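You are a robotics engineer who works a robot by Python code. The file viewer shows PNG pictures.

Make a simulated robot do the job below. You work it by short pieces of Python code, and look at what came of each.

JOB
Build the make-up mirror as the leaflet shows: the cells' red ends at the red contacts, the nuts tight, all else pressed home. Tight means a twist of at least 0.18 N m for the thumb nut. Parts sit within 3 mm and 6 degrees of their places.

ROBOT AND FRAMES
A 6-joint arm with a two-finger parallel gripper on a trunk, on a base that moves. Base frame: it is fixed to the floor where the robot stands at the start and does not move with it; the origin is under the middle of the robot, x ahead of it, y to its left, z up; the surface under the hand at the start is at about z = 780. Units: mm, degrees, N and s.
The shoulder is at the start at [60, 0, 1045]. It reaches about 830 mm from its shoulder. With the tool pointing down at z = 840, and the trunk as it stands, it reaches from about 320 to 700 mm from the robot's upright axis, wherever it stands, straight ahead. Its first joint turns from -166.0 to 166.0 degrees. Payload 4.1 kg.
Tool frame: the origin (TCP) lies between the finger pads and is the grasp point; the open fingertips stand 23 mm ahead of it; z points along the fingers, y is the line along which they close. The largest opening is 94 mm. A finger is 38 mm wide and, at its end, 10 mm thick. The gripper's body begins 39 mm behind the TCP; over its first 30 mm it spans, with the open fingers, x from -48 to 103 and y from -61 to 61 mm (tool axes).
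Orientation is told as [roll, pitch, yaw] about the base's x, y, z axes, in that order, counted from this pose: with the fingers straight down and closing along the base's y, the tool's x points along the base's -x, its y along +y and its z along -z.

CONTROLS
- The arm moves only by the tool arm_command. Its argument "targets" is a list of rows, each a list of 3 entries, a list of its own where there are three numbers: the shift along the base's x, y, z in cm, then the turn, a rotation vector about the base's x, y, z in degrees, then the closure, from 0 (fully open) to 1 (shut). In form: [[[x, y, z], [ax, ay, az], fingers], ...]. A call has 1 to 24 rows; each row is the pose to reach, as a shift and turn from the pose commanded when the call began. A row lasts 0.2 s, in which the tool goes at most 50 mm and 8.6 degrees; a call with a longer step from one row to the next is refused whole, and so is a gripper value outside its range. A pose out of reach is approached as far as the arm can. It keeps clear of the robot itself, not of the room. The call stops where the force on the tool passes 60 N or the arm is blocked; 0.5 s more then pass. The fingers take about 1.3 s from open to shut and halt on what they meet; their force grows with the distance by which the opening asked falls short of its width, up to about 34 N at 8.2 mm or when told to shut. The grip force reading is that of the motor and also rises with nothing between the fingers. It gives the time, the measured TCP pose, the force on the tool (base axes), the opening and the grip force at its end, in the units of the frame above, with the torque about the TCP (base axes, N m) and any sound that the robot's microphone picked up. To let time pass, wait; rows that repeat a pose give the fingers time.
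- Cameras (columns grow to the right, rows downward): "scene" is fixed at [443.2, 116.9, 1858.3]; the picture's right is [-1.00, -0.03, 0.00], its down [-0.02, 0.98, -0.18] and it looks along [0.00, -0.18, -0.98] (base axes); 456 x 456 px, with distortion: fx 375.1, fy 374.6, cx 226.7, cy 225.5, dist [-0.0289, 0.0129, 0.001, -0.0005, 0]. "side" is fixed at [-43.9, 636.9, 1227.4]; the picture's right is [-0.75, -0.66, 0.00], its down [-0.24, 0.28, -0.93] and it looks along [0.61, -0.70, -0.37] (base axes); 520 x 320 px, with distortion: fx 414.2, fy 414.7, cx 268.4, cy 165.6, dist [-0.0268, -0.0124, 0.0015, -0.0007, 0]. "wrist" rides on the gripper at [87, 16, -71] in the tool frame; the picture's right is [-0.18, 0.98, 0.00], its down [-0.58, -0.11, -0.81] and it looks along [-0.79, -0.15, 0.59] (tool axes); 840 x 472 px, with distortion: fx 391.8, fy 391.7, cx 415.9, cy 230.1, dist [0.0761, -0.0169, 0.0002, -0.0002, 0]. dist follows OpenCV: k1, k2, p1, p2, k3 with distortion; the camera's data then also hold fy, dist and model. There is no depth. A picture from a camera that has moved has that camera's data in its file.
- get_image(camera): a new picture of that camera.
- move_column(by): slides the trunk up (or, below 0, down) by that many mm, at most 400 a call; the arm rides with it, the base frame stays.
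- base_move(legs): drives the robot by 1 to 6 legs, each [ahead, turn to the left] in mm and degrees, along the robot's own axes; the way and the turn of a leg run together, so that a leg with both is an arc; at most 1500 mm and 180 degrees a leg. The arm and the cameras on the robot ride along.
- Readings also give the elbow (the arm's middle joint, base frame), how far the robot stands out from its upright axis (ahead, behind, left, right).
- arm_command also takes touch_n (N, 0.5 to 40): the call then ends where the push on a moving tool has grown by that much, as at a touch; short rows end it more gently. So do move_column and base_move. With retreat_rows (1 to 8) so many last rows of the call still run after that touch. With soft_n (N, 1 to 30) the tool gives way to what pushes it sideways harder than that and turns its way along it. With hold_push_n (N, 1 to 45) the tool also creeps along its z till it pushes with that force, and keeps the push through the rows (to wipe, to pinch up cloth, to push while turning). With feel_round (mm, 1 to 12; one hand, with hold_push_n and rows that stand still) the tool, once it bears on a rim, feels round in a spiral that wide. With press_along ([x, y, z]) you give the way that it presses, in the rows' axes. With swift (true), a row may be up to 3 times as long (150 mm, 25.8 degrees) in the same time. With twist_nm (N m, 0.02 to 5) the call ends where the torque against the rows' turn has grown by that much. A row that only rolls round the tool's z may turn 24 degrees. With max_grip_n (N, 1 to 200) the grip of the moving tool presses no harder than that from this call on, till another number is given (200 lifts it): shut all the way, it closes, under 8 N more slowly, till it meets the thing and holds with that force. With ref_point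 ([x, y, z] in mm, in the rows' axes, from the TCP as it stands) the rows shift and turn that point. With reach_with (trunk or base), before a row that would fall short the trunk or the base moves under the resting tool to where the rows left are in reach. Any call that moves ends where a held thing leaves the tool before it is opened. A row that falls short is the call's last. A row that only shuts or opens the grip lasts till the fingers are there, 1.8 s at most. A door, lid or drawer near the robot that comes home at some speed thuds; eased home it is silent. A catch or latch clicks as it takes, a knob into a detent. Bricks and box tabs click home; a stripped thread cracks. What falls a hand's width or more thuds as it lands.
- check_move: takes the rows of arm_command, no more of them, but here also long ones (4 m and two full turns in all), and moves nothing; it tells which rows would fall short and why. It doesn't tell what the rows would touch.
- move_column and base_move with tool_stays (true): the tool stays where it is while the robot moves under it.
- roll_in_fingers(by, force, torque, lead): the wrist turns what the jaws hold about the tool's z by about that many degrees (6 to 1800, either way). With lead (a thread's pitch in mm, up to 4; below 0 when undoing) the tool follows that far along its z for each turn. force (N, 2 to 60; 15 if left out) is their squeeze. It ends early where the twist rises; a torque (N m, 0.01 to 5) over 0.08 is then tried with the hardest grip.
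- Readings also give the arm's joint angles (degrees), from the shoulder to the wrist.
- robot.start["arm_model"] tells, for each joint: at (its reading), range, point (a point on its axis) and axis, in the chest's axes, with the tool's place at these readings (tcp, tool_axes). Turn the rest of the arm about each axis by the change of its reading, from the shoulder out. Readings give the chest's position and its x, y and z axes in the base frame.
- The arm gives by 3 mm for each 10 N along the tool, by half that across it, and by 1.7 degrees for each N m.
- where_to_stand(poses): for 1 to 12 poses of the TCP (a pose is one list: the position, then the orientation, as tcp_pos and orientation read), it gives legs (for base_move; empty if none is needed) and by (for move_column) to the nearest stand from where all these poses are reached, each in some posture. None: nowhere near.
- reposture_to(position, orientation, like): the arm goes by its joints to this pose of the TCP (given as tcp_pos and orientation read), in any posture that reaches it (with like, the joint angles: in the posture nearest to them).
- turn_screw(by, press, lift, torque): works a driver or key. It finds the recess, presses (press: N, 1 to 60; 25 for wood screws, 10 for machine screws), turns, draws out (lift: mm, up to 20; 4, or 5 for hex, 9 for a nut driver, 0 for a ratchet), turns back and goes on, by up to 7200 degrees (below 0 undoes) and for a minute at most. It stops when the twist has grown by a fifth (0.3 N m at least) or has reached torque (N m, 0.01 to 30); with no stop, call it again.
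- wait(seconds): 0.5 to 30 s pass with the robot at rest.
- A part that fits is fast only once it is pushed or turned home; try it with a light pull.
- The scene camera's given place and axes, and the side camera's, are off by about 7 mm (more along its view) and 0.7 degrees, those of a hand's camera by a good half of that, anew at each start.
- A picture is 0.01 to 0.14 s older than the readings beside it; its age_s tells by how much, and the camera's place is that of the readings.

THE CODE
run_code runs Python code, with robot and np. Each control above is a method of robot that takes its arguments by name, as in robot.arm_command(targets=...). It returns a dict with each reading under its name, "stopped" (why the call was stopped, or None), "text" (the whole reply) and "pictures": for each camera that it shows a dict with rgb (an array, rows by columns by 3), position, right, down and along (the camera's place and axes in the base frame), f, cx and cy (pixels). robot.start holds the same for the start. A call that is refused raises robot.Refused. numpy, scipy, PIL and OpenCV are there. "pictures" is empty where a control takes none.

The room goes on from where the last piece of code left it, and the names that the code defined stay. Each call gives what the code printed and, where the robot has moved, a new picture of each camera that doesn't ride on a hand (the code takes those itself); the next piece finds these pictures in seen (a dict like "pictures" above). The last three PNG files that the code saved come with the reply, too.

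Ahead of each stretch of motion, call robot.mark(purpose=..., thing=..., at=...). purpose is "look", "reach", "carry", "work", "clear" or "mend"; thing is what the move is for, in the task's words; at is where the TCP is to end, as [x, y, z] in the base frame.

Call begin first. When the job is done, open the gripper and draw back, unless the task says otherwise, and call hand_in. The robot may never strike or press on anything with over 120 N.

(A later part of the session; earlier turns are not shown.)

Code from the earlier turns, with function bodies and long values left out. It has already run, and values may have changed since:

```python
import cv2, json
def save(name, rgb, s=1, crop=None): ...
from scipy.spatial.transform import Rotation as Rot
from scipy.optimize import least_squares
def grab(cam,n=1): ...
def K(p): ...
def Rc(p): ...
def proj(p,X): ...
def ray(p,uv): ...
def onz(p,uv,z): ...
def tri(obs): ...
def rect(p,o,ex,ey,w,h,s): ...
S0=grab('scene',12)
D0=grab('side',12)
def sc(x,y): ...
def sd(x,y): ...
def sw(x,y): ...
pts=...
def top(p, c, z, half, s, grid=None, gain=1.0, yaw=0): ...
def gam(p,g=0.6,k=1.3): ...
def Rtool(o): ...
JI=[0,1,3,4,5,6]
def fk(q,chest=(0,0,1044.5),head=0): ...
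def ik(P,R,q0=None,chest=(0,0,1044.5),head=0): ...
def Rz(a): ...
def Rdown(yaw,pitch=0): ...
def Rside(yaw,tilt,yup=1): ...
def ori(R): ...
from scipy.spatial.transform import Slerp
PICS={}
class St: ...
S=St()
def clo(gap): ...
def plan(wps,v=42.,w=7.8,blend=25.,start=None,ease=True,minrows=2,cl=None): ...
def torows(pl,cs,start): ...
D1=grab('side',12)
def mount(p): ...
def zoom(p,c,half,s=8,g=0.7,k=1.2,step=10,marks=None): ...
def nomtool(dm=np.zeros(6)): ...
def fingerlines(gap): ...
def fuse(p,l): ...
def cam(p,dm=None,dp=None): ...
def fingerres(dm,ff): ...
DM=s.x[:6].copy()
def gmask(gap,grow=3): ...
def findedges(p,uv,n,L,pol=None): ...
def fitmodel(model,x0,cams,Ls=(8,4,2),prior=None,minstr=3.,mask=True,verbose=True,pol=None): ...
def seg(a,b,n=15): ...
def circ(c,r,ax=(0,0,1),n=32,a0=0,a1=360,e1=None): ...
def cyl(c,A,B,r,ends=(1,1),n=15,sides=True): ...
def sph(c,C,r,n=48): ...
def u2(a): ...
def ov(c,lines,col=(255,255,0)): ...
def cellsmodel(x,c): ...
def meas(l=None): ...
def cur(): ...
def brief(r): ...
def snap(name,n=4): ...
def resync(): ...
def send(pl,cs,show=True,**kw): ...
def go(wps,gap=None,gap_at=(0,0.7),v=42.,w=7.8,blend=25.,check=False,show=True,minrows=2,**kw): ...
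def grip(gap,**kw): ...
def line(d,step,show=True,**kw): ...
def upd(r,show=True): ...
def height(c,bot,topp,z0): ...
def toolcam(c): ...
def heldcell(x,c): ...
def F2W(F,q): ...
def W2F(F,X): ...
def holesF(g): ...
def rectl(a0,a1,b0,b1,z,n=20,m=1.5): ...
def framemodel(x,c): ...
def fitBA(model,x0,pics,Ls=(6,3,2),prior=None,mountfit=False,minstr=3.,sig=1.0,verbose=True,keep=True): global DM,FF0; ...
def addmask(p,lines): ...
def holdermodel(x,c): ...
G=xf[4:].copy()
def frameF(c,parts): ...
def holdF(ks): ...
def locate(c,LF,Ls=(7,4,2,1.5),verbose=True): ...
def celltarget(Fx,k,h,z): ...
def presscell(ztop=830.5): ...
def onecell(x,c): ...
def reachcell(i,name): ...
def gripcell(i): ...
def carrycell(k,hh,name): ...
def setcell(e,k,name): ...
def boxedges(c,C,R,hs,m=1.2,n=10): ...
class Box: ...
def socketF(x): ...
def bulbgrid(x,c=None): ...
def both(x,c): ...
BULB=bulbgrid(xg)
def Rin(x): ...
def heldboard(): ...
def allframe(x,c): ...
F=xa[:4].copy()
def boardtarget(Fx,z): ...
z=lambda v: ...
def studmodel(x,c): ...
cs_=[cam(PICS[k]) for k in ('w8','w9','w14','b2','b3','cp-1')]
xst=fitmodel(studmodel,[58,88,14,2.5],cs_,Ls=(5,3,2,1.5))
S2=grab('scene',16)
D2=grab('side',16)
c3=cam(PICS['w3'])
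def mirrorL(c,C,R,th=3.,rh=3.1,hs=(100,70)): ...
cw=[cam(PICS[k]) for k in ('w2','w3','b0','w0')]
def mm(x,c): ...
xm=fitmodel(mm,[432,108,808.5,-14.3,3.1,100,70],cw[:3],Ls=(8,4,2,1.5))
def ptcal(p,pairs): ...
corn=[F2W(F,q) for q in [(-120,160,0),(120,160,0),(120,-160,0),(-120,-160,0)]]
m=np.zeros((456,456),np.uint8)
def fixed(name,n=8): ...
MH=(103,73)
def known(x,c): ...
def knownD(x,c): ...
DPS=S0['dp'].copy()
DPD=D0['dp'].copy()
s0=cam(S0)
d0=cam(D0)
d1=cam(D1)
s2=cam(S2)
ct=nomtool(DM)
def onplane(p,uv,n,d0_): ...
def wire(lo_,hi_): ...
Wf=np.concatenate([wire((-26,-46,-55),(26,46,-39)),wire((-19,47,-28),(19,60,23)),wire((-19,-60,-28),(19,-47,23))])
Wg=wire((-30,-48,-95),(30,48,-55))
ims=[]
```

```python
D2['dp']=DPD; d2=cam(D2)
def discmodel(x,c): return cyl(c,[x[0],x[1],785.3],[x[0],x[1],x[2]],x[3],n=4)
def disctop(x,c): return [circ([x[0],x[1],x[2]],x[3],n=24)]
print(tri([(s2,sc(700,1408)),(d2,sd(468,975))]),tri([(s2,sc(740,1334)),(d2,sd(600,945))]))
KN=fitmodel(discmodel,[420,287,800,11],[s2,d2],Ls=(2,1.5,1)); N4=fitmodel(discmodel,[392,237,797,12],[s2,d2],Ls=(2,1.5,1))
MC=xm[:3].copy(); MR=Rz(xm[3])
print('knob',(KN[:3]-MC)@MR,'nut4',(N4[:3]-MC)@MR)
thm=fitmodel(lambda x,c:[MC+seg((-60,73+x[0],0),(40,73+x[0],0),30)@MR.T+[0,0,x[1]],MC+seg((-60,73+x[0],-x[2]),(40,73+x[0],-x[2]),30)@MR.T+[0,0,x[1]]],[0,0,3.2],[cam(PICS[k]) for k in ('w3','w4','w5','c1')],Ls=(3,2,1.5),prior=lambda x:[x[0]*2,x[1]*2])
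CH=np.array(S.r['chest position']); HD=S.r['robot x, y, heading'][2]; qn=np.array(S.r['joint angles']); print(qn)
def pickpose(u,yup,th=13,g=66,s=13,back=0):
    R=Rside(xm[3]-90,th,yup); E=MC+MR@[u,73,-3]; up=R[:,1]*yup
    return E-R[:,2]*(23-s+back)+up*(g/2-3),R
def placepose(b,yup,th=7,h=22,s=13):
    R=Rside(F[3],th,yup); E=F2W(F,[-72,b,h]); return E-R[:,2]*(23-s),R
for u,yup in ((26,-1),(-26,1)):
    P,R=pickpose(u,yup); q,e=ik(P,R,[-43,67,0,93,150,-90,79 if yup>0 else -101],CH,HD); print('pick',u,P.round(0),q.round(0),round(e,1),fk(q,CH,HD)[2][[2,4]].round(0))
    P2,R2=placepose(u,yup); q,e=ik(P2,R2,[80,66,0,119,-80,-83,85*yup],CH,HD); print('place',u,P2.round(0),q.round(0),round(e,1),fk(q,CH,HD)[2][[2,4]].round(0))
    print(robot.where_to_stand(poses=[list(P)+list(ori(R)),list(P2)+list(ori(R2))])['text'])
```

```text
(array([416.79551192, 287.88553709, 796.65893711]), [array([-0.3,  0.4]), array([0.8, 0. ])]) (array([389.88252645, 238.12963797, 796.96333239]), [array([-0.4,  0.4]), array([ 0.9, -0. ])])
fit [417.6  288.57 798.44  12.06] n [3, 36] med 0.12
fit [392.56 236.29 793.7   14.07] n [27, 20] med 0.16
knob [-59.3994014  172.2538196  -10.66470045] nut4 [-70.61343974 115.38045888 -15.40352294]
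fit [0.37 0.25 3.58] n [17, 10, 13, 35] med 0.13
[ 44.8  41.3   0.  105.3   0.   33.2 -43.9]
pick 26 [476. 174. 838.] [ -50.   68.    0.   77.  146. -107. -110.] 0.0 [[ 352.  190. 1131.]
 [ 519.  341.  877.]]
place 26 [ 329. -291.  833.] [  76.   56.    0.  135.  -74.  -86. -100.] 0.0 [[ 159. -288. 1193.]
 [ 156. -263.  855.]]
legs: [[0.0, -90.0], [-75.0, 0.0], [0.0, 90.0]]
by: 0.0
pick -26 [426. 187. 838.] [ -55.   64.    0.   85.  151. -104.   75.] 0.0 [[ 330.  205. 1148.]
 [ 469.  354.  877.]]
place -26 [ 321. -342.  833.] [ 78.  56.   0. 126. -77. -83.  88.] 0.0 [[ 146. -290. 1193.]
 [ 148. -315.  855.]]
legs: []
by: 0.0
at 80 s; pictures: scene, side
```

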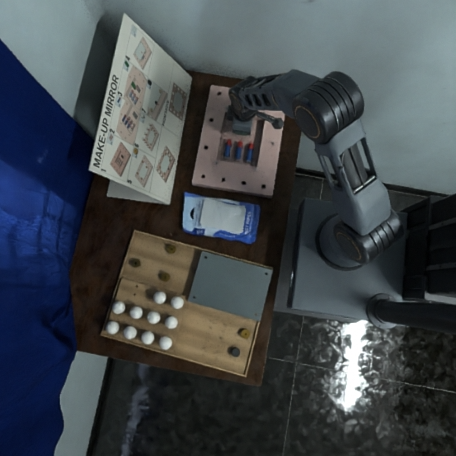

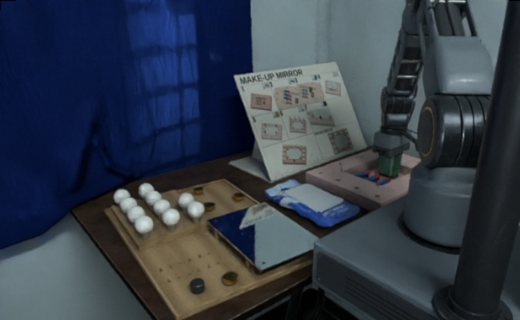

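```python
c4=cam(PICS['w4'])
print('rail corner (floor)',((onz(c4,(155,20),785.3)-MC)@MR).round(1), [((onz(d2,q,785.3)-MC)@MR).round(0) for q in [(217,238.5),(248,267.5)]])
TH=4.0
def pickpose(u=-27,yup=-1,th=14,g=88,s=13,back=0,dz=0):
    R=Rside(xm[3]-90,th,yup); E=MC+MR@[u,73,-TH]; up=R[:,1]*yup
    return E-R[:,2]*(23-s+back)+up*(g/2-3)+[0,0,dz],R
LB=np.array([616,-127,780.]); LR=onz(s0,sc(528,312),780); LT=tri([(s0,pts['leaf TR'][0]),(d0,pts['leaf TR'][1])])[0]; print(LR,LT)
lex=(LR-LB)/np.linalg.norm(LR-LB); ley=(LT-LR)/np.linalg.norm(LT-LR); LW=np.linalg.norm(LR-LB); LH=np.linalg.norm(LT-LR)
def dleaf(X):
    d=X-LB; a=np.clip(d@lex,0,LW); b=np.clip(d@ley,0,LH); return np.linalg.norm(d-a[:,None]*lex-b[:,None]*ley,axis=1).min()
def toolpts(gap,extra=None):
    L=[wire((-48,-48,-95),(28,48,-39)),wire((-19,gap/2,-39),(19,gap/2+15,1)),wire((-19,-gap/2-15,-39),(19,-gap/2,1)),wire((-19,gap/2,1),(19,gap/2+10,23)),wire((-19,-gap/2-10,1),(19,-gap/2,23)),wire((68,-6,-105),(110,38,-50))]
    L+=[circ((0,0,z),46,n=24) for z in (-110,-145,-177,-220)]
    if extra is not None: L.append(extra)
    return np.concatenate(L)
def clear(P,R,gap,extra=None):
    X=toolpts(gap,extra)@R.T+P
    db=min(np.linalg.norm(X-b,axis=1).min() for b in BULB)-17.3
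    return dleaf(X),db,X[:,2].min()
def jpath(qs,n=200):
    qs=np.array(qs,float); t=np.r_[0,np.cumsum(np.abs(np.diff(qs,axis=0)).max(1))]; t/=t[-1]
    from scipy.interpolate import PchipInterpolator
    return PchipInterpolator(t,qs)(np.linspace(0,1,n))
def q7(v): return np.array([v[0],v[1],0,v[2],v[3],v[4],v[5]],float)
def resample(poses,v=42,w=7.8):
    d=[max(np.linalg.norm(poses[i+1][0]-poses[i][0])/v,np.degrees(Rot.from_matrix(poses[i+1][1]@poses[i][1].T).magnitude())/w) for i in range(len(poses)-1)]
    T=np.r_[0,np.cumsum(d)]; n=int(np.ceil(T[-1]+1)); wt=np.ones(n); wt[0]=.55; wt[-1]=.45; ts=np.cumsum(wt)/wt.sum()*T[-1]; ts[-1]=T[-1]
    keep=np.r_[True,np.diff(T)>1e-9]; T=T[keep]; poses=[p for p,k in zip(poses,keep) if k]
    sl=Slerp(T,Rot.from_matrix([p[1] for p in poses])); Ps=np.array([p[0] for p in poses])
    return [(np.array([np.interp(t,T,Ps[:,k]) for k in range(3)]),sl(min(t,T[-1])).as_matrix(),t/T[-1]) for t in ts]
Ppre,Rpre=pickpose(back=40,dz=35)
qpre,e=ik(Ppre,Rpre,[-55,64,0,85,151,-104,-105],CH,HD); print(qpre.round(0),e)
qa,e=ik(np.r_[S.P[:2],875],S.R,qn,CH,HD); print(qa.round(0))
qs=[qa,q7([30,24,118,0,12,-48]),q7([12,20,122,0,-18,-52]),q7([-20,26,115,60,-45,-80]),q7([-46,44,95,128,-86,-100]),qpre]
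JP=jpath(qs); poses=[fk(q,CH,HD)[:2] for q in JP]
for q,(P,R) in list(zip(JP,poses))[::14]+[(JP[-1],poses[-1])]: print(q[JI].round(0),P.round(0),R[:,2].round(2),np.round(clear(P,R,88),0))
pl=resample(poses); print(len(pl))
```

```text
rail corner (floor) [-45.   59.9 -23.8] [array([ 62.,  71., -24.]), array([-56.,  71., -24.])]
[ 561.86024352 -545.20733232  780.        ] [ 709.29739397 -561.97151181 1042.47861898]
[ -57.   60.    0.   80.  152. -112. -108.] 6.584606290732537e-11
[ 45.  34.   0. 106.   0.  40. -44.]
[ 45.  34. 106.   0.  40. -44.] [ 399. -370.  875.] [-0.  0. -1.] [179. 479. 852.]
[ 37.  28. 114.   0.  25. -46.] [ 449. -337.  893.] [ 0.16 -0.16 -0.97] [145. 434. 859.]
[ 29.  24. 118.   0.  10. -48.] [ 507. -300.  917.] [ 0.37 -0.28 -0.89] [110. 389. 872.]
[ 20.  21. 121.   0.  -6. -50.] [ 572. -250.  953.] [ 0.61 -0.33 -0.72] [ 80. 338. 899.]
[ 11.  20. 122.   0. -19. -52.] [ 623. -185.  987.] [ 0.79 -0.28 -0.55] [ 59. 287. 929.]
[  3.  21. 121.   8. -27. -58.] [ 656. -124. 1007.] [ 0.88 -0.23 -0.43] [ 53. 245. 940.]
[ -6.  22. 120.  24. -33. -65.] [ 675.  -75. 1018.] [ 0.9  -0.26 -0.35] [ 60. 217. 942.]
[-13.  24. 117.  44. -39. -74.] [ 680.  -37. 1018.] [ 0.88 -0.35 -0.33] [ 76. 187. 937.]
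[-20.  26. 115.  61. -45. -80.] [ 675.   -5. 1013.] [ 0.83 -0.46 -0.33] [103. 161. 931.]
[-27.  29. 112.  76. -53. -85.] [ 662.   22. 1005.] [ 0.75 -0.57 -0.34] [133. 138. 923.]
[-32.  32. 108.  91. -61. -90.] [641.  48. 990.] [ 0.63 -0.68 -0.38] [164. 106. 912.]
[-38.  36. 103. 106. -70. -94.] [610.  77. 969.] [ 0.47 -0.78 -0.42] [201.  80. 900.]
[-43.  41.  98. 121. -80. -98.] [568. 113. 945.] [ 0.26 -0.85 -0.46] [245.  50. 885.]
[ -49.   48.   91.  135.  -92. -102.] [514. 159. 922.] [ 0.04 -0.9  -0.43] [302.  37. 861.]
[ -56.   58.   83.  149. -108. -107.] [449. 210. 897.] [-0.2  -0.94 -0.29] [362.  82. 837.]
[ -57.   60.   80.  152. -112. -108.] [434. 222. 892.] [-0.24 -0.94 -0.24] [378.  96. 834.]
26
at 80 s; pictures: none, as the robot has not moved
```

```python
for k in ('w4','w5'):
    c=cam(PICS[k])
save('a.png',np.hstack([zoom(cam(PICS['w4']),(160,35),(50,35),7),zoom(cam(PICS['w5']),(135,35),(50,35),7)]))
nv=MR[:,1]
for v in (66,70,73): print(v,[((onplane(c4,q,nv,nv@MC+v)-MC)@MR).round(1) for q in [(155,20),(168,0)]])
Ppre,Rpre=pickpose(th=20,back=42,dz=14)
qpre,e=ik(Ppre,Rpre,[-55,64,0,85,151,-104,-105],CH,HD); print(qpre.round(0),e)
qa,e=ik(np.r_[S.P[:2],870],S.R,qn,CH,HD)
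qs=[qa,q7([30,22,124,0,12,-46]),q7([14,18,130,0,-16,-48]),q7([-10,18,129,62,-24,-84]),q7([-36,27,116,124,-56,-103]),q7([-51,46,95,146,-90,-106]),qpre]
JP=jpath(qs); poses=[fk(q,CH,HD)[:2] for q in JP]
for q,(P,R) in list(zip(JP,poses))[::14]+[(JP[-1],poses[-1])]: print(q[JI].round(0),P.round(0),R[:,2].round(2),np.round(clear(P,R,88),0))
pl=resample(poses); print(len(pl))
Plift=np.r_[S.P[:2],850]
idx=np.unique(np.linspace(0,len(pl)-1,23).round().astype(int))
print(robot.check_move(targets=torows([(Plift,S.R,0)]+[pl[i] for i in idx],[0.3]*(len(idx)+1),cur()))['text'])
```

```text
66 [array([-48.3,  66. , -15.2]), array([-48.6,  66. , -24.2])]
70 [array([-50.4,  70. ,  -9.6]), array([-50.7,  70. , -18.1])]
73 [array([-52. ,  73. ,  -5.4]), array([-52.3,  73. , -13.4])]
[ -56.   59.    0.   83.  154. -105. -107.] 1.6892766485075694e-12
[ 45.  34. 106.   0.  40. -44.] [ 399. -370.  870.] [ 0. -0. -1.] [177. 478. 847.]
[ 36.  26. 118.   0.  24. -45.] [ 437. -315.  886.] [ 0.15 -0.15 -0.98] [154. 415. 853.]
[ 27.  21. 125.   0.   7. -46.] [ 487. -268.  905.] [ 0.36 -0.26 -0.9 ] [124. 361. 861.]
[ 18.  18. 129.   0. -12. -47.] [ 546. -216.  937.] [ 0.62 -0.3  -0.72] [ 99. 306. 884.]
[ 10.  18. 130.   2. -18. -50.] [ 579. -162.  951.] [ 0.72 -0.25 -0.65] [ 84. 256. 896.]
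[  4.  18. 130.  16. -20. -59.] [ 593. -126.  956.] [ 0.74 -0.25 -0.62] [ 80. 222. 900.]
[ -2.  18. 130.  36. -21. -71.] [596. -99. 955.] [ 0.72 -0.29 -0.63] [ 81. 198. 900.]
[ -8.  18. 129.  56. -23. -82.] [592. -70. 952.] [ 0.68 -0.33 -0.66] [ 88. 173. 898.]
[-14.  18. 128.  73. -27. -88.] [588. -38. 951.] [ 0.65 -0.36 -0.67] [104. 147. 898.]
[-21.  20. 126.  90. -34. -94.] [581.  -9. 947.] [ 0.58 -0.44 -0.69] [125. 125. 895.]
[-28.  23. 122. 107. -43. -99.] [567.  23. 941.] [ 0.47 -0.53 -0.71] [155.  98. 887.]
[ -35.   26.  117.  122.  -54. -103.] [543.  60. 933.] [ 0.32 -0.61 -0.73] [195.  73. 879.]
[ -42.   32.  110.  133.  -68. -104.] [515. 104. 925.] [ 0.16 -0.71 -0.69] [244.  50. 868.]
[ -49.   43.   99.  143.  -85. -106.] [482. 155. 911.] [-0.03 -0.82 -0.57] [304.  56. 851.]
[ -55.   55.   86.  152. -101. -107.] [442. 208. 884.] [-0.2  -0.9  -0.39] [362.  85. 825.]
[ -56.   59.   83.  154. -105. -107.] [433. 218. 875.] [-0.23 -0.91 -0.34] [374.  93. 817.]
22
every row is in reach
at 80 s; pictures: scene, side, a.png
```

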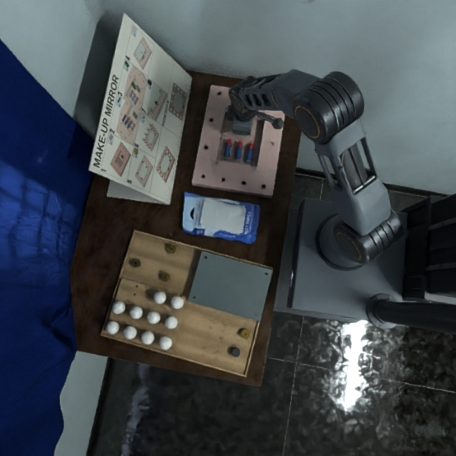

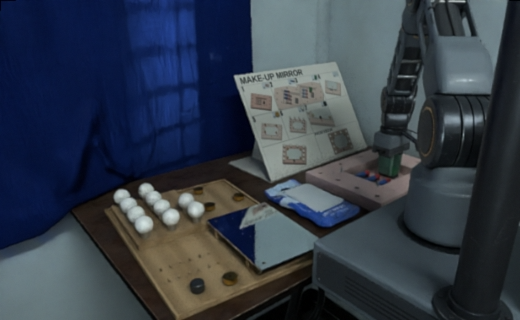

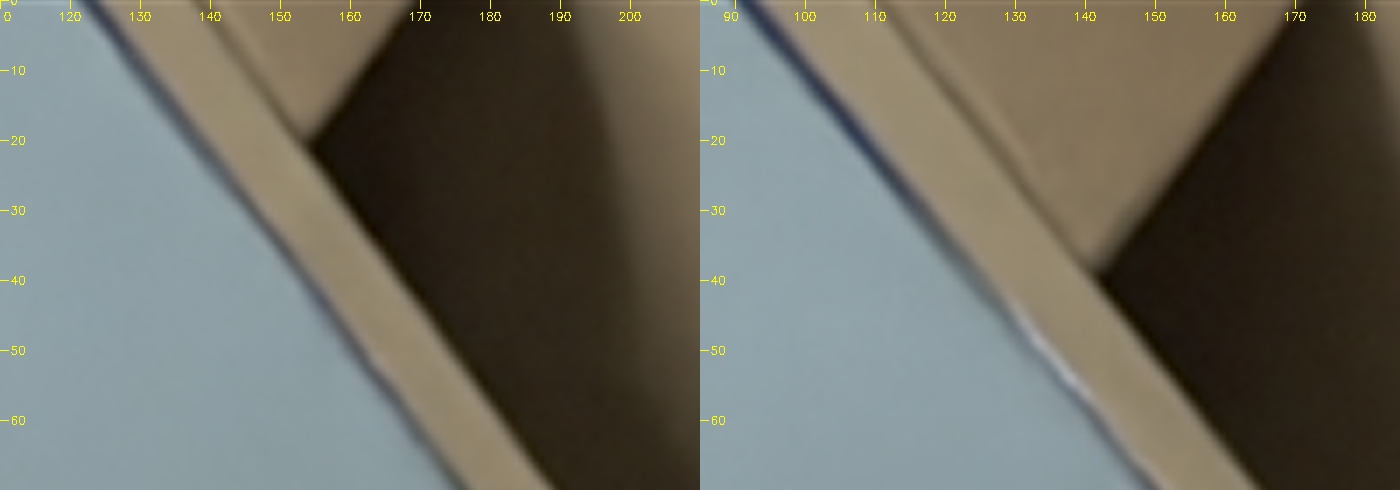

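```python
robot.mark(purpose='clear',thing='green board',at=[399,-370,870])
R=S.R; xy=np.array([399.8,-370.3]); z=lambda v: np.r_[xy,v]
send([(z(817),R,0),(z(817.5),R,0),(z(817.5),R,0)],[1.0,clo(34),clo(34)])
robot.mark(purpose='reach',thing='mirror',at=list(pickpose()[0]))
lead=[(S.P+(poses[0][0]-S.P)*f,S.R) for f in np.linspace(0,0.95,10)]
pl=resample(lead+poses,v=40,w=7.5); n=len(pl); print(n)
cs=[clo(34+(88-34)*np.clip((f-0.15)/0.5,0,1)) for _,_,f in pl]
k=13
r=send(pl[:k],cs[:k]); print(r['joint angles'],r['trunk travel left (down, up)'])
```

```text
t=81.2 P=[ 400.  -369.7  816.9] o=[-0.1 -0.2 -8.9] F=[-0.6, 0.2, 0.0] T=[-0.01, 0.01, 0.0] gap=34.0 gf=0.1
24
t=84.3 P=[594.7 -70.8 951.7] o=[-39.3 -32.   30.9] F=[0.3, -0.6, -0.1] T=[0.02, 0.03, 0.03] gap=76.9 gf=0.1
[-8.0, 18.0, 0.0, 129.0, 57.5, -23.1, -82.8] [-475.0, 115.0]
at 84 s; pictures: scene, side
```

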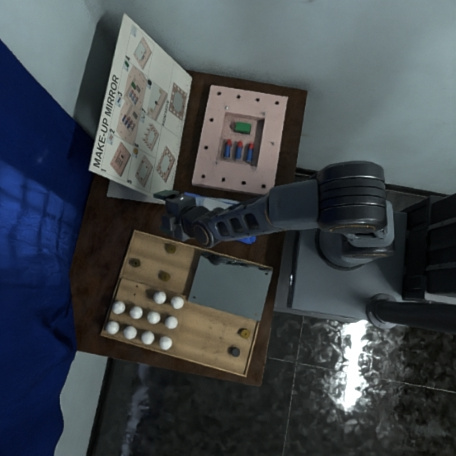

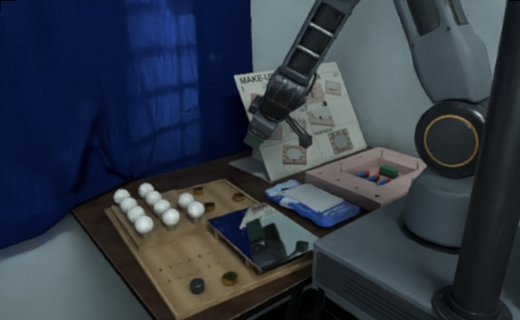

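```python
s3=fixed('scene',12); d3=fixed('side',12)
bw=Box(lambda x:(F2W(F,[0,-42,-11]),Rz(F[3]),[21.8,12.8,7]),sil=False)
save('b.png',np.hstack([zoom(s3,(240,138),(30,32),10,marks=[ov(s3,bw(0,s3),(255,0,0))]),zoom(d3,(380,172),(40,32),10,marks=[ov(d3,bw(0,d3),(255,0,0))])]))
r=send(pl[k:],cs[k:]); print(r['joint angles'],r['trunk travel left (down, up)'])
c=snap('m0')
save('a.png',zoom(c,(420,236),(420,236),2,step=40,g=.6,marks=[ov(c,mm(xm,c))]))
```

```text
t=86.8 P=[435.  220.5 874.3] o=[-70.1   0.2 -14.5] F=[-0.6, 0.6, -0.1] T=[0.01, 0.02, 0.0] gap=87.7 gf=0.0
[-56.5, 58.8, 0.0, 82.6, 153.9, -104.9, -107.2] [-475.0, 115.0]
at 87 s; pictures: scene, side, b.png, a.png
```

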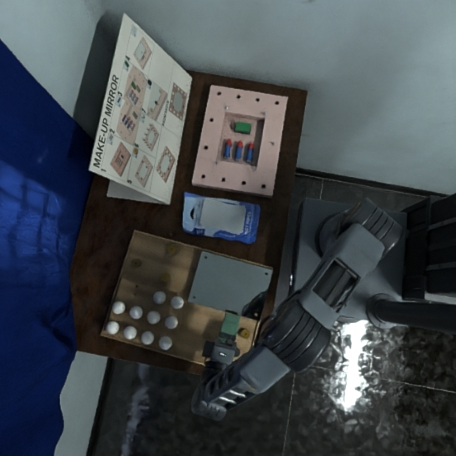

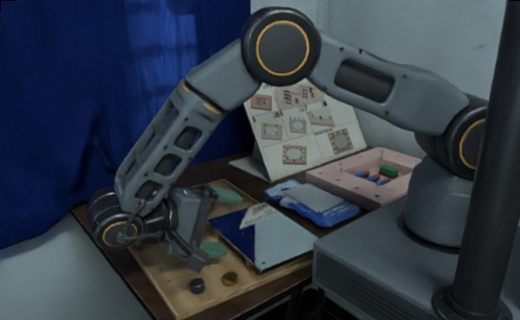

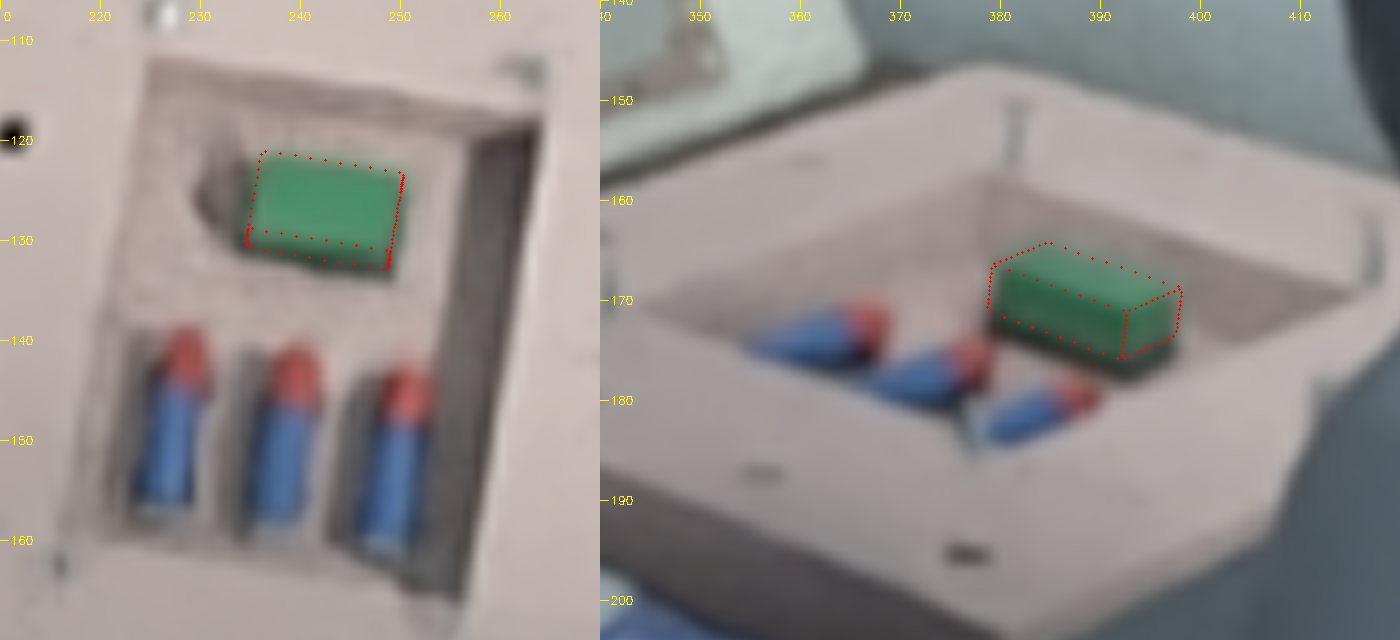

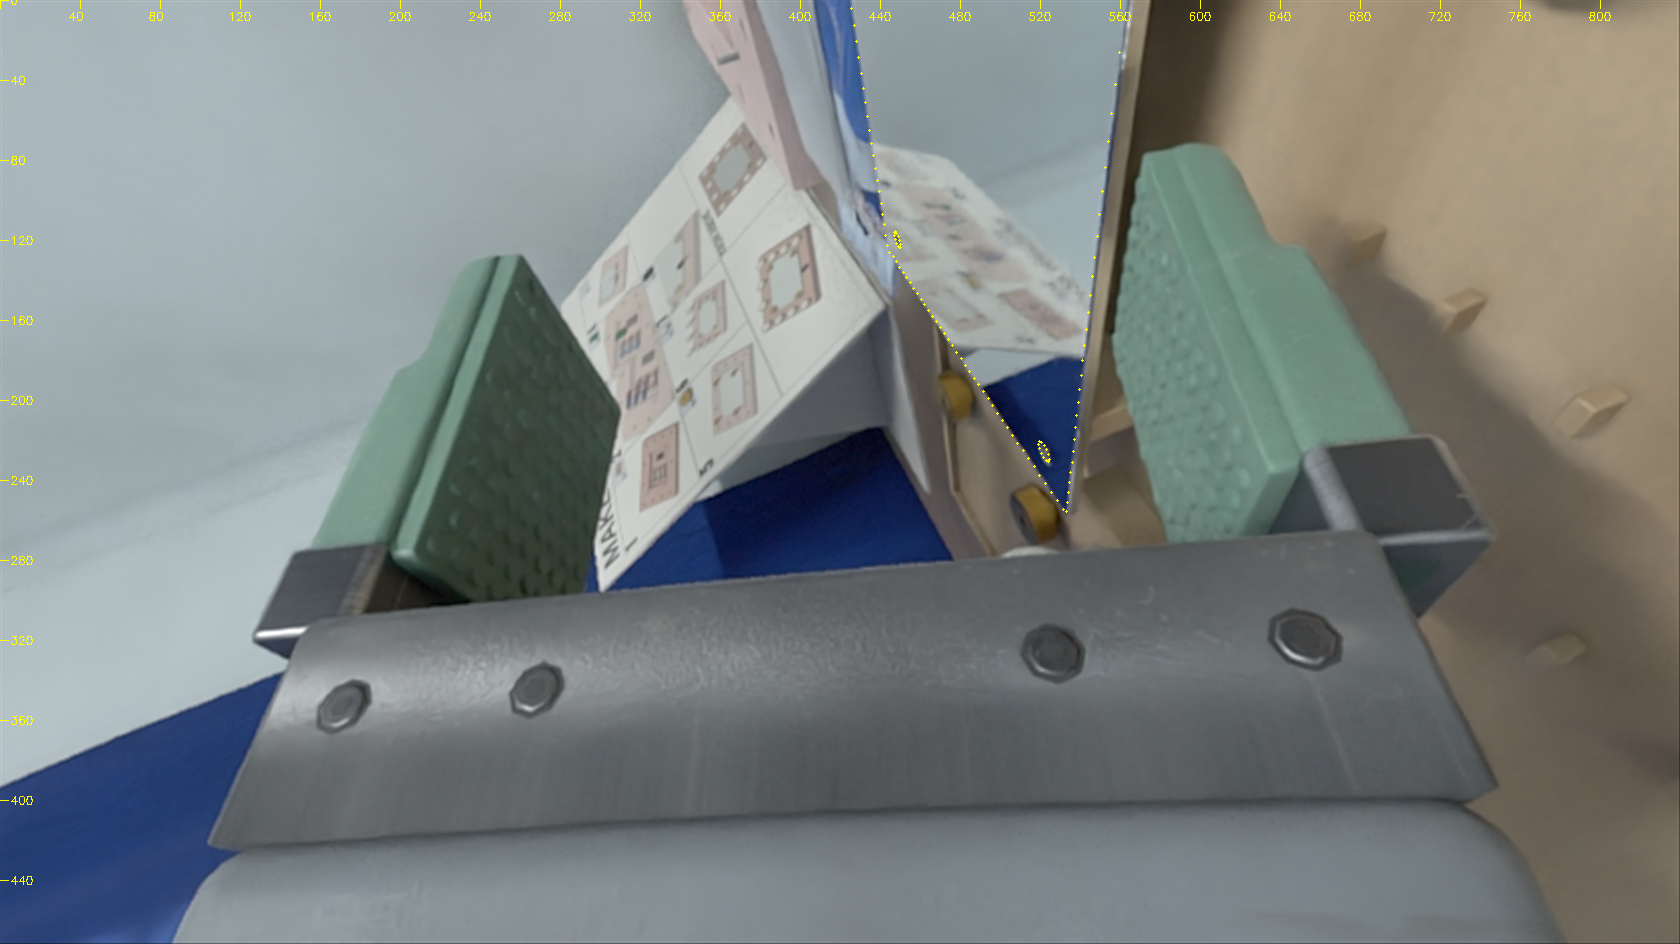

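```python
def mm2(x,c):
    L=mirrorL(c,x[:3],Rz(x[3]),rh=3.2,hs=(103,73))
    return L
xm2=fitBA(mm2,xm[:4],[PICS[k] for k in ('m0','w2','w3','b0')],Ls=(2.5,1.5))
xm[:4]=xm2; MC=xm[:3].copy(); MR=Rz(xm[3])
c=cam(PICS['m0'])
fitmodel(lambda x,c:[MC+seg((-50,73,-x[0]),(90,73,-x[0]),40)@MR.T],[4.],[c],Ls=(3,2))
Pa,Ra=pickpose(back=24)
go([(Pa,Ra)],v=12,w=3)
c=snap('m1'); print(c['Pt'],S.P,S.r['joint angles'])
lowedge=[MC+seg((-100,73,-4),(103,73,-4),60)@MR.T]
save('a.png',zoom(c,(560,140),(200,140),4,step=20,g=.6,marks=[ov(c,mm2(xm,c)),ov(c,lowedge,(255,0,0))]))
```

```text
BA [432.29 106.64 808.77 -14.46] n [82, 75, 42, 40] med 0.15
   dp [-0.06 -0.02 -0.04  0.03  0.02  0.  ]
   dp [ 0.01  0.    0.34 -0.02  0.    0.01]
   dp [-0.26  0.1  -0.09  0.    0.02 -0.03]
   dp [ 0.31 -0.08 -0.21 -0.01  0.01  0.02]
fit [4.07] n [30] med 0.14
t=87.9 P=[431.5 207.9 851.7] o=[-75.9   0.  -14.6] F=[0.0, -0.5, 0.4] T=[-0.01, -0.02, 0.02] gap=87.7 gf=0.0
[431.39882115 207.68994169 851.89841484] [430.13858206 206.41483521 852.78139838] [-56.2, 63.6, 0.0, 81.6, 152.3, -107.0, -105.8]
at 88 s; pictures: scene, side, a.png
```

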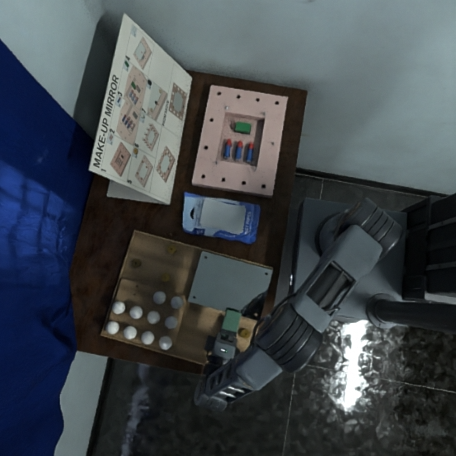

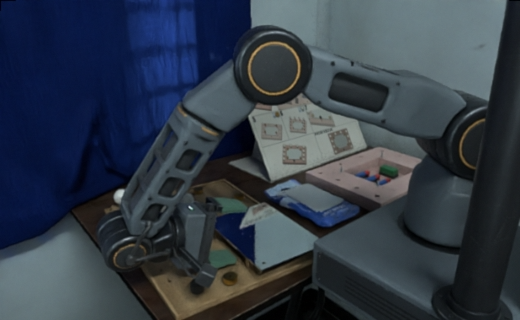

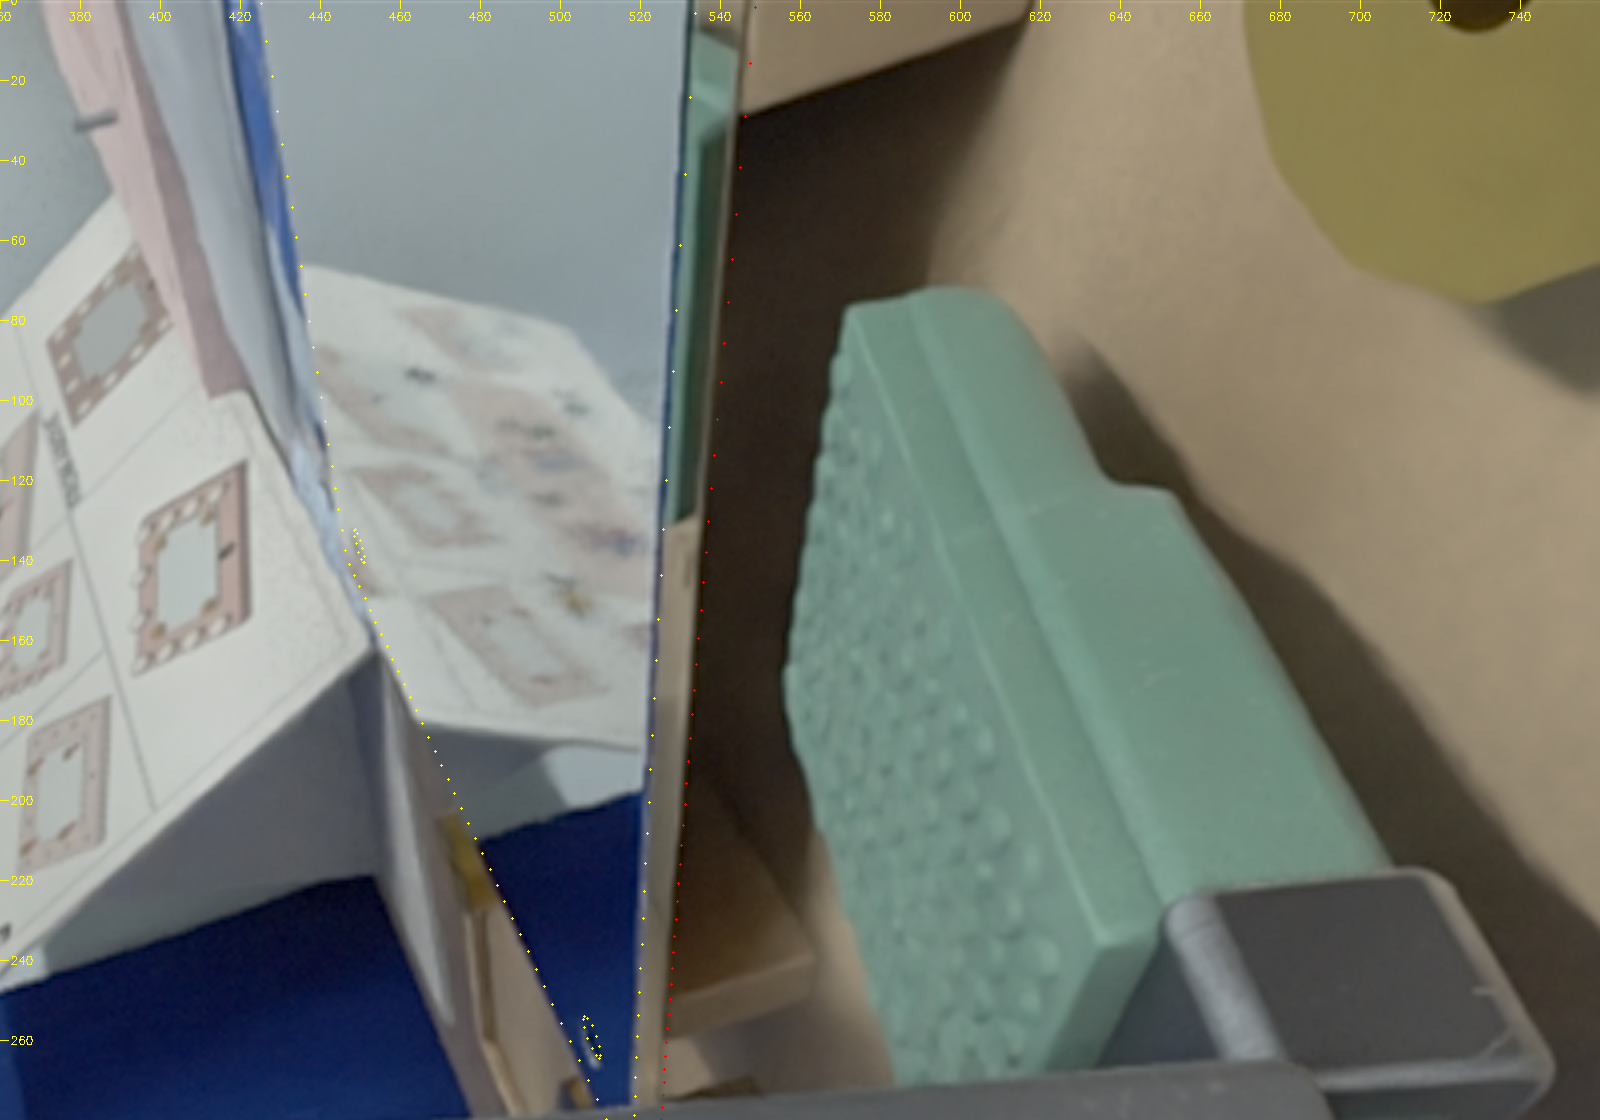

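```python
print('rail',[((onplane(c,q,MR[:,1],MR[:,1]@MC+73)-MC)@MR).round(1) for q in [(547,29),(617,0)]],'finger',((c['Pt']+c['Rt']@[19,44,23]-MC)@MR).round(1))
Pb,Rb=pickpose()
r=go([(Pb+[-0.5,-0.5,0.5],Rb)],v=5,touch_n=3)
c=snap('m2'); print(c['Pt'],S.P)
Mx=fitmodel(mm2,xm[:4],[c],Ls=(3,2),prior=lambda x:(x-xm[:4])*[1,1,1,5])
E=MC+MR@[-27,73,-4]; print('edge in tool',(c['Rt'].T@(E-c['Pt'])).round(2))
save('a.png',zoom(c,(560,140),(200,140),4,step=20,g=.6,marks=[ov(c,mm2(xm,c)),ov(c,lowedge,(255,0,0))]))
```

```text
rail [array([-51.8,  73. ,  -4.2]), array([-53.1,  73. , -23. ])] finger [-45.1  86.1  -5.1]
t=89.4 P=[424.8 184.9 847. ] o=[-75.9   0.  -14.5] F=[-0.6, 0.3, 0.0] T=[-0.02, -0.04, -0.02] gap=87.7 gf=0.0
[424.44260307 184.58137461 847.00657852] [423.82384555 183.36538409 847.47527289]
fit [432.42 106.75 809.38 -14.2 ] n [64] med 0.15
edge in tool [-0.05 40.84 10.76]
at 89 s; pictures: scene, side, a.png
```

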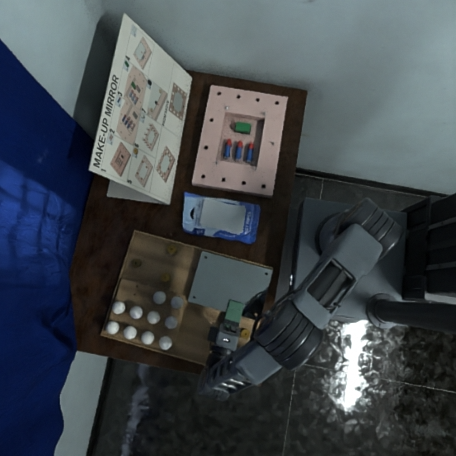

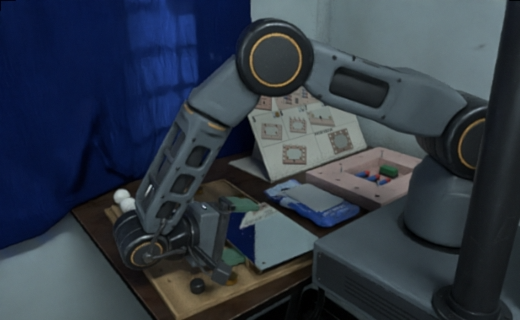

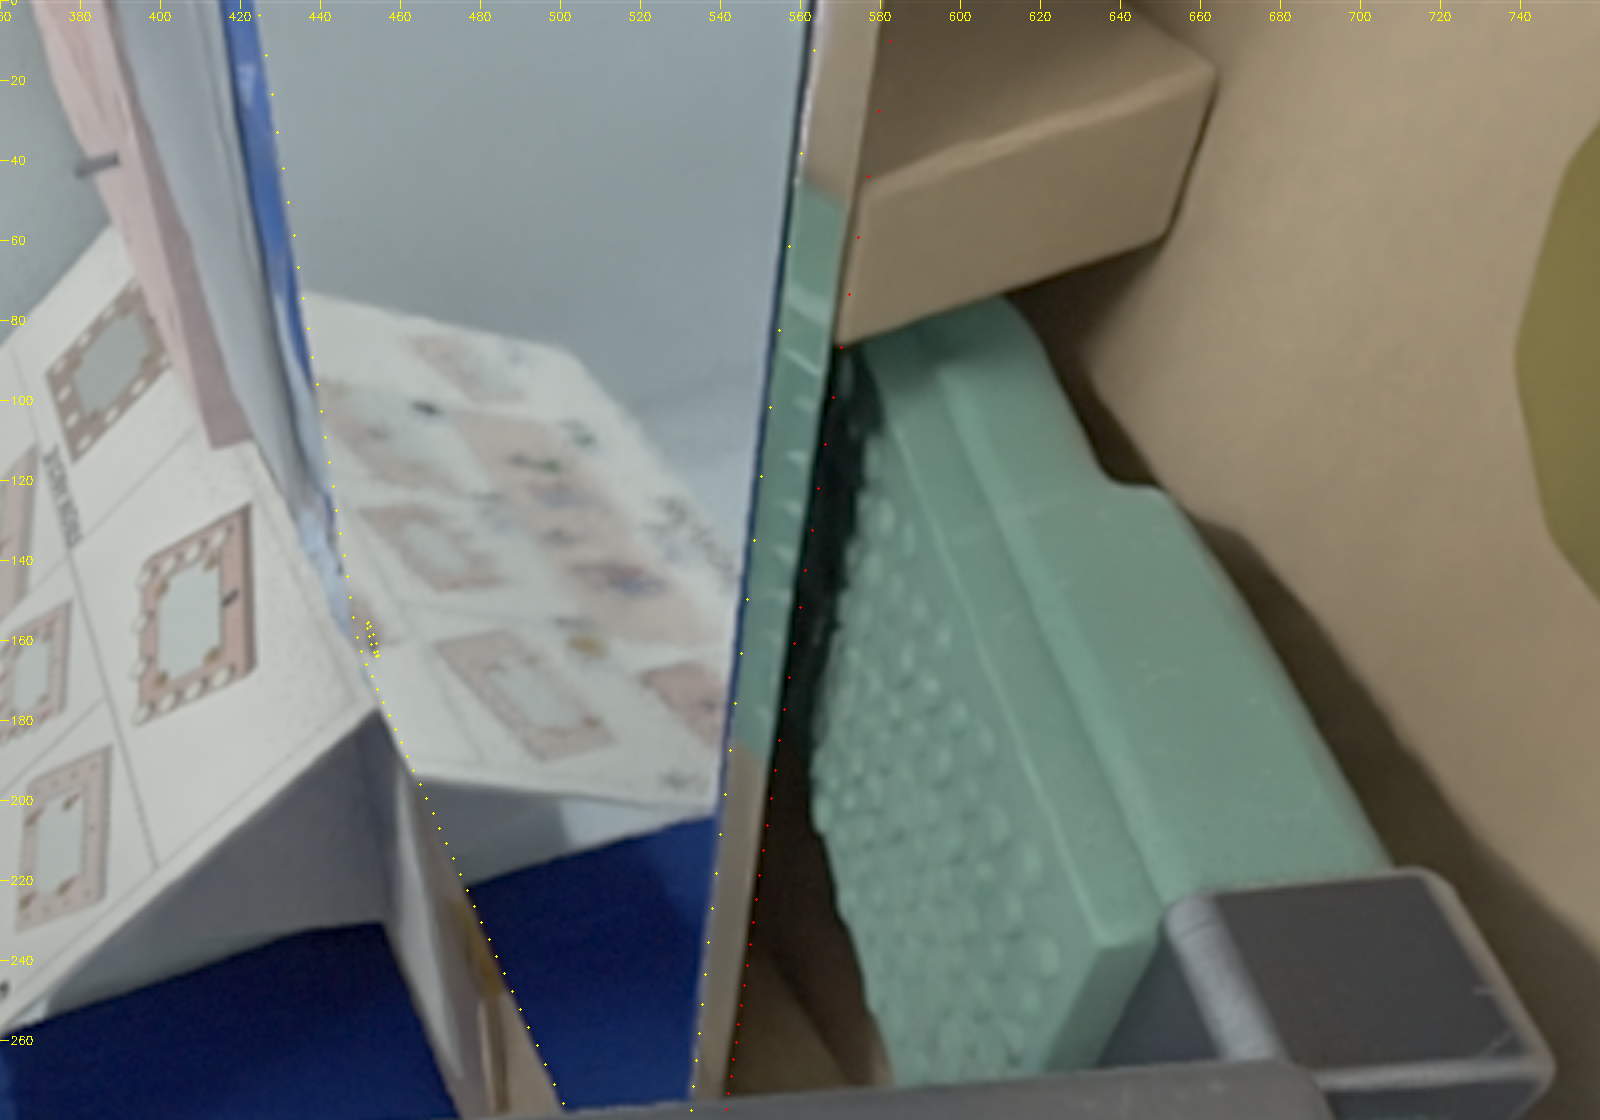

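```python
P=S.P+S.R[:,2]*0.9
gaps=[85,81,75,67,58,49,40,31,23,16,10,6,0,0]
r=send([(P,S.R,0)]*len(gaps),[clo(g) for g in gaps],max_grip_n=200)
c=snap('m3'); print(c['Pt'],S.P)
save('a.png',zoom(c,(420,140),(200,140),4,step=20,g=.6))
```

```text
t=94.6 P=[425.3 182.8 846.1] o=[-75.5   0.2 -14.5] F=[0.1, -0.2, -0.6] T=[0.25, 0.03, 0.0] gap=3.4 gf=33.5
   >> ['mean force: [0.04, 0.01, -1.38]']
[425.05191998 182.49972868 846.10009552] [423.60579293 182.51977967 847.25754318]
at 95 s; pictures: scene, side, a.png
```

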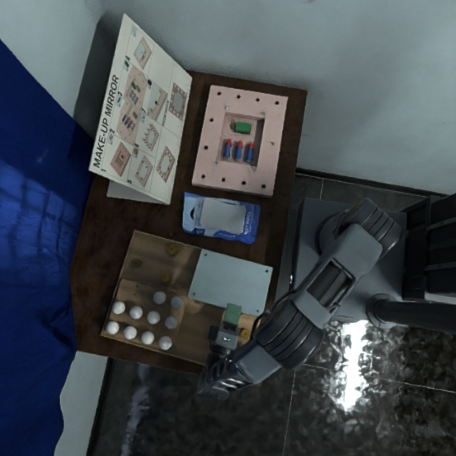

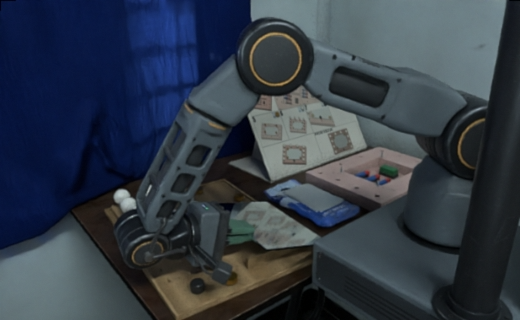

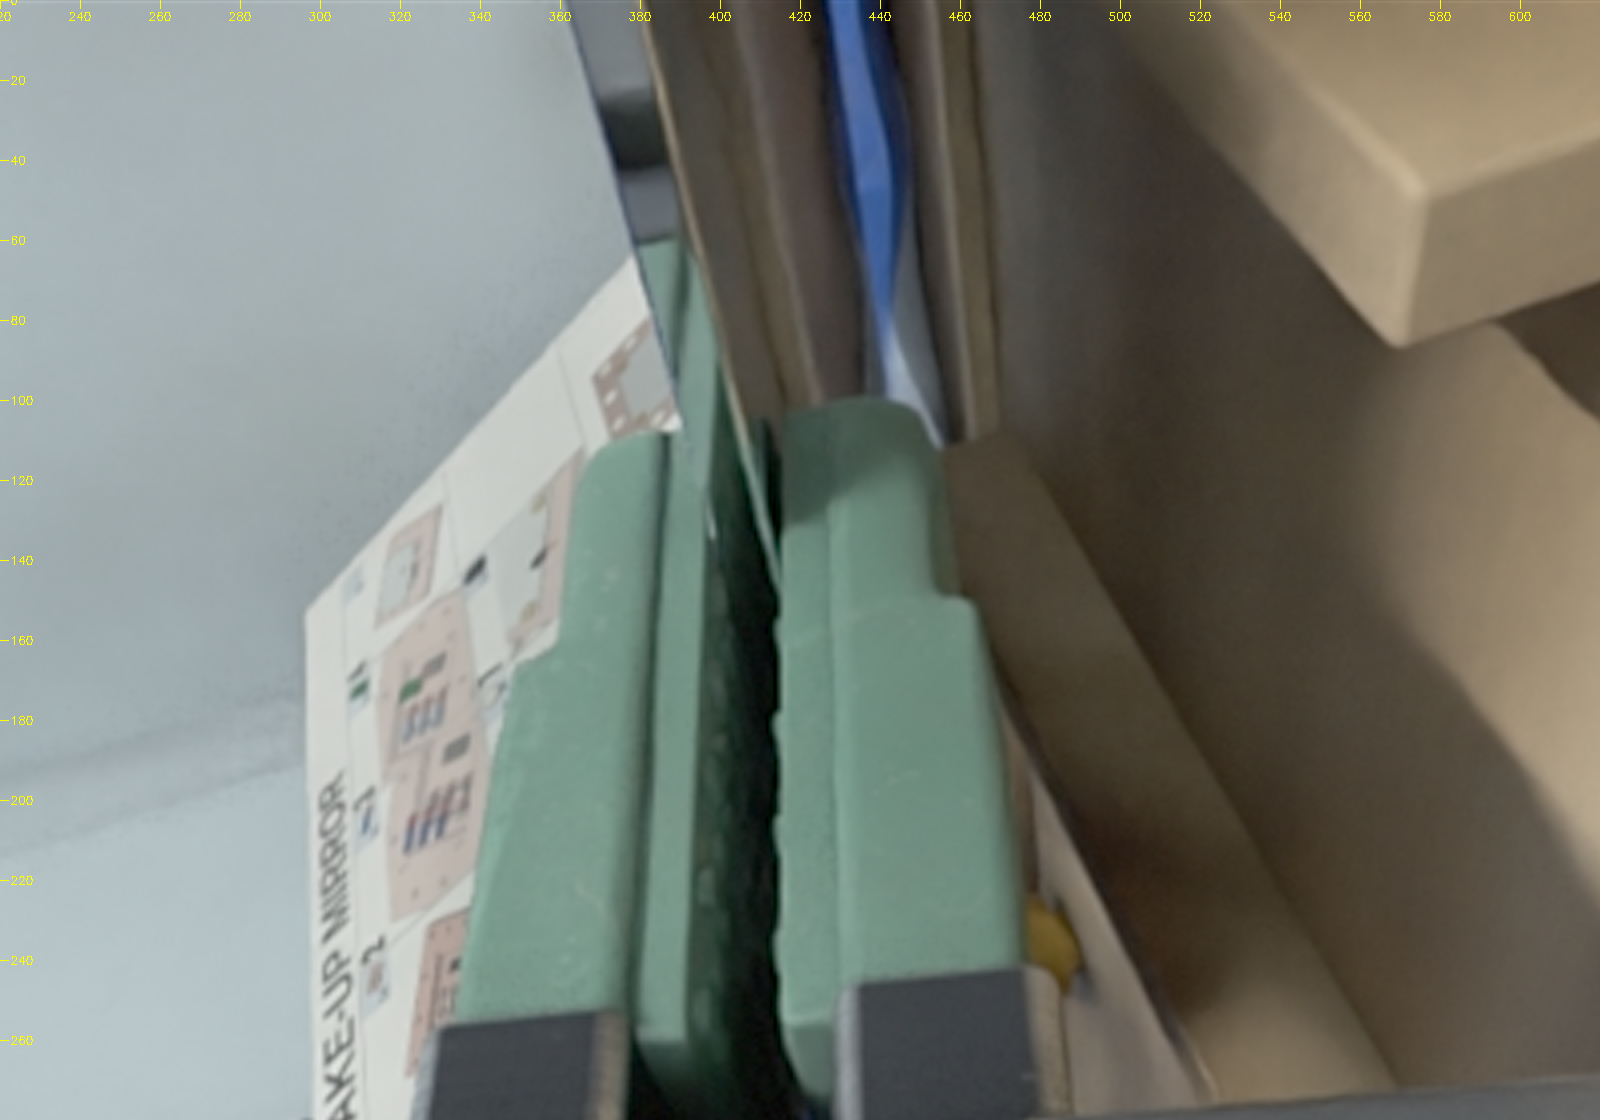

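```python
# mirror frame: x along its long side (tray +u), y toward the pinched edge, z up, origin at the top face's middle
RMT=np.array([[-1,0,0],[0,0,-1],[0,-1,0.]]).T   # mirror axes in the tool frame
def inhand(x):
    """x: offset along tool x, y, z of the edge's grip point, then droop, roll, yaw (deg)"""
    Rm=RMT@Rot.from_euler('xyz',x[3:6],degrees=True).as_matrix(); return np.array(x[:3])-Rm@[-27,73,-2],Rm
def mirrorW(x,Pt,Rt): C,Rm=inhand(x); return Pt+Rt@C,Rt@Rm
def mirsil(c,C,R,holes=True):
    v=R.T@(c['position']-C); L=[]
    for ax,s in ((0,1),(0,-1),(1,1),(1,-1)):
        hs=(103,73); out=s*v[ax]>hs[ax]
        zz=(-3.7 if out else -.2) if v[2]>0 else (-.2 if out else -3.8)
        a=np.zeros(3); a[ax]=s*(hs[ax]-.1); a[2]=zz; b=a.copy(); a[1-ax]=-hs[1-ax]+4; b[1-ax]=hs[1-ax]-4
        L.append(seg(C+R@a,C+R@b,40))
    if holes: L+=[C+circ((s*88,t_*58,-1),2.9,n=10)@R.T for s in (-1,1) for t_ in (-1,1)]
    return L
def armmask(sc_,Pt,Rt,gap,q=None):
    H,W=sc_['rgb'].shape[:2]; m=np.zeros((H,W),np.uint8)
    parts=[wire((-30,-48,-100),(30,48,-39)),wire((-21,-gap/2-16,-39),(21,gap/2+16,24)),wire((26,-8,-110),(112,40,-50)),np.concatenate([circ((0,0,z),48,n=12) for z in (-100,-225)])]
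    for p_ in parts: cv2.fillConvexPoly(m,cv2.convexHull(proj(sc_,p_@Rt.T+Pt).round().astype(np.int32)),1)
    if q is not None:
        J=fk(q,CH,HD)[2]
        for a,b,r_ in ((J[1],J[2],75),(J[2],J[4],62)):
            for X in seg(a,b,14):
                d=(X-sc_['position'])@sc_['along']; cv2.circle(m,tuple(int(v) for v in proj(sc_,X).round()),int(r_*sc_['f']/d),1,-1)
    return cv2.dilate(m,np.ones((3,3),np.uint8))
def fitfixed(model,x0,cams,**kw):
    for c_ in cams: c_.setdefault('gap',0)
    return fitmodel(model,x0,cams,**kw)
def measure_inhand(name,x0,Ls=(2.5,1.5,1),w=1.0):
    c=cam(PICS[name]); s_=fixed('scene',16); s_['mask']=armmask(s_,c['Pt'],c['Rt'],4,S.r['joint angles'])
    def wr(x,c_):
        C,R=mirrorW(x,c['Pt'],c['Rt'])
        return [C+seg((-80,73,-.3),(-50,73,-.3),14)@R.T,C+seg((-80,73,-3.7),(-50,73,-3.7),14)@R.T,C+seg((-10,-73,-3.8),(60,-73,-3.8),20)@R.T]
    def mdl(x,c_): return wr(x,c_) if 'Pt' in c_ else mirsil(c_,*mirrorW(x,c['Pt'],c['Rt']))
    x=fitfixed(mdl,x0,[c,s_],Ls=Ls,prior=lambda x:np.r_[(x[:3]-x0[:3])*[.3,3,.3]*w,(x[3:]-x0[3:])*[.3,1,.3]*w])
    ctr=proj(s_,mirrorW(x,c['Pt'],c['Rt'])[0])
    save('a.png',np.hstack([zoom(s_,ctr,(55,55),8,g=.7,marks=[ov(s_,mdl(x,s_),(255,0,0))]),zoom(c,(430,110),(100,110),4,step=20,g=.6,marks=[ov(c,mdl(x,c),(255,0,0))])]))
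    measure_inhand.s=s_
    return x
xi=measure_inhand('m3',np.array([0,0,10.,0,0,0]),Ls=(4,2,1.5,1))
C,R=mirrorW(xi,c['Pt'],c['Rt']); print('far edge underside z',[(C+R@[u,-73,-4])[2].round(1) for u in (-100,100)])
```

```text
fit [ 0.55 -0.44 11.16  0.54 -0.06  0.42] n [22, 102] med 0.09
far edge underside z [np.float64(804.0), np.float64(803.9)]
at 95 s; pictures: a.png
```

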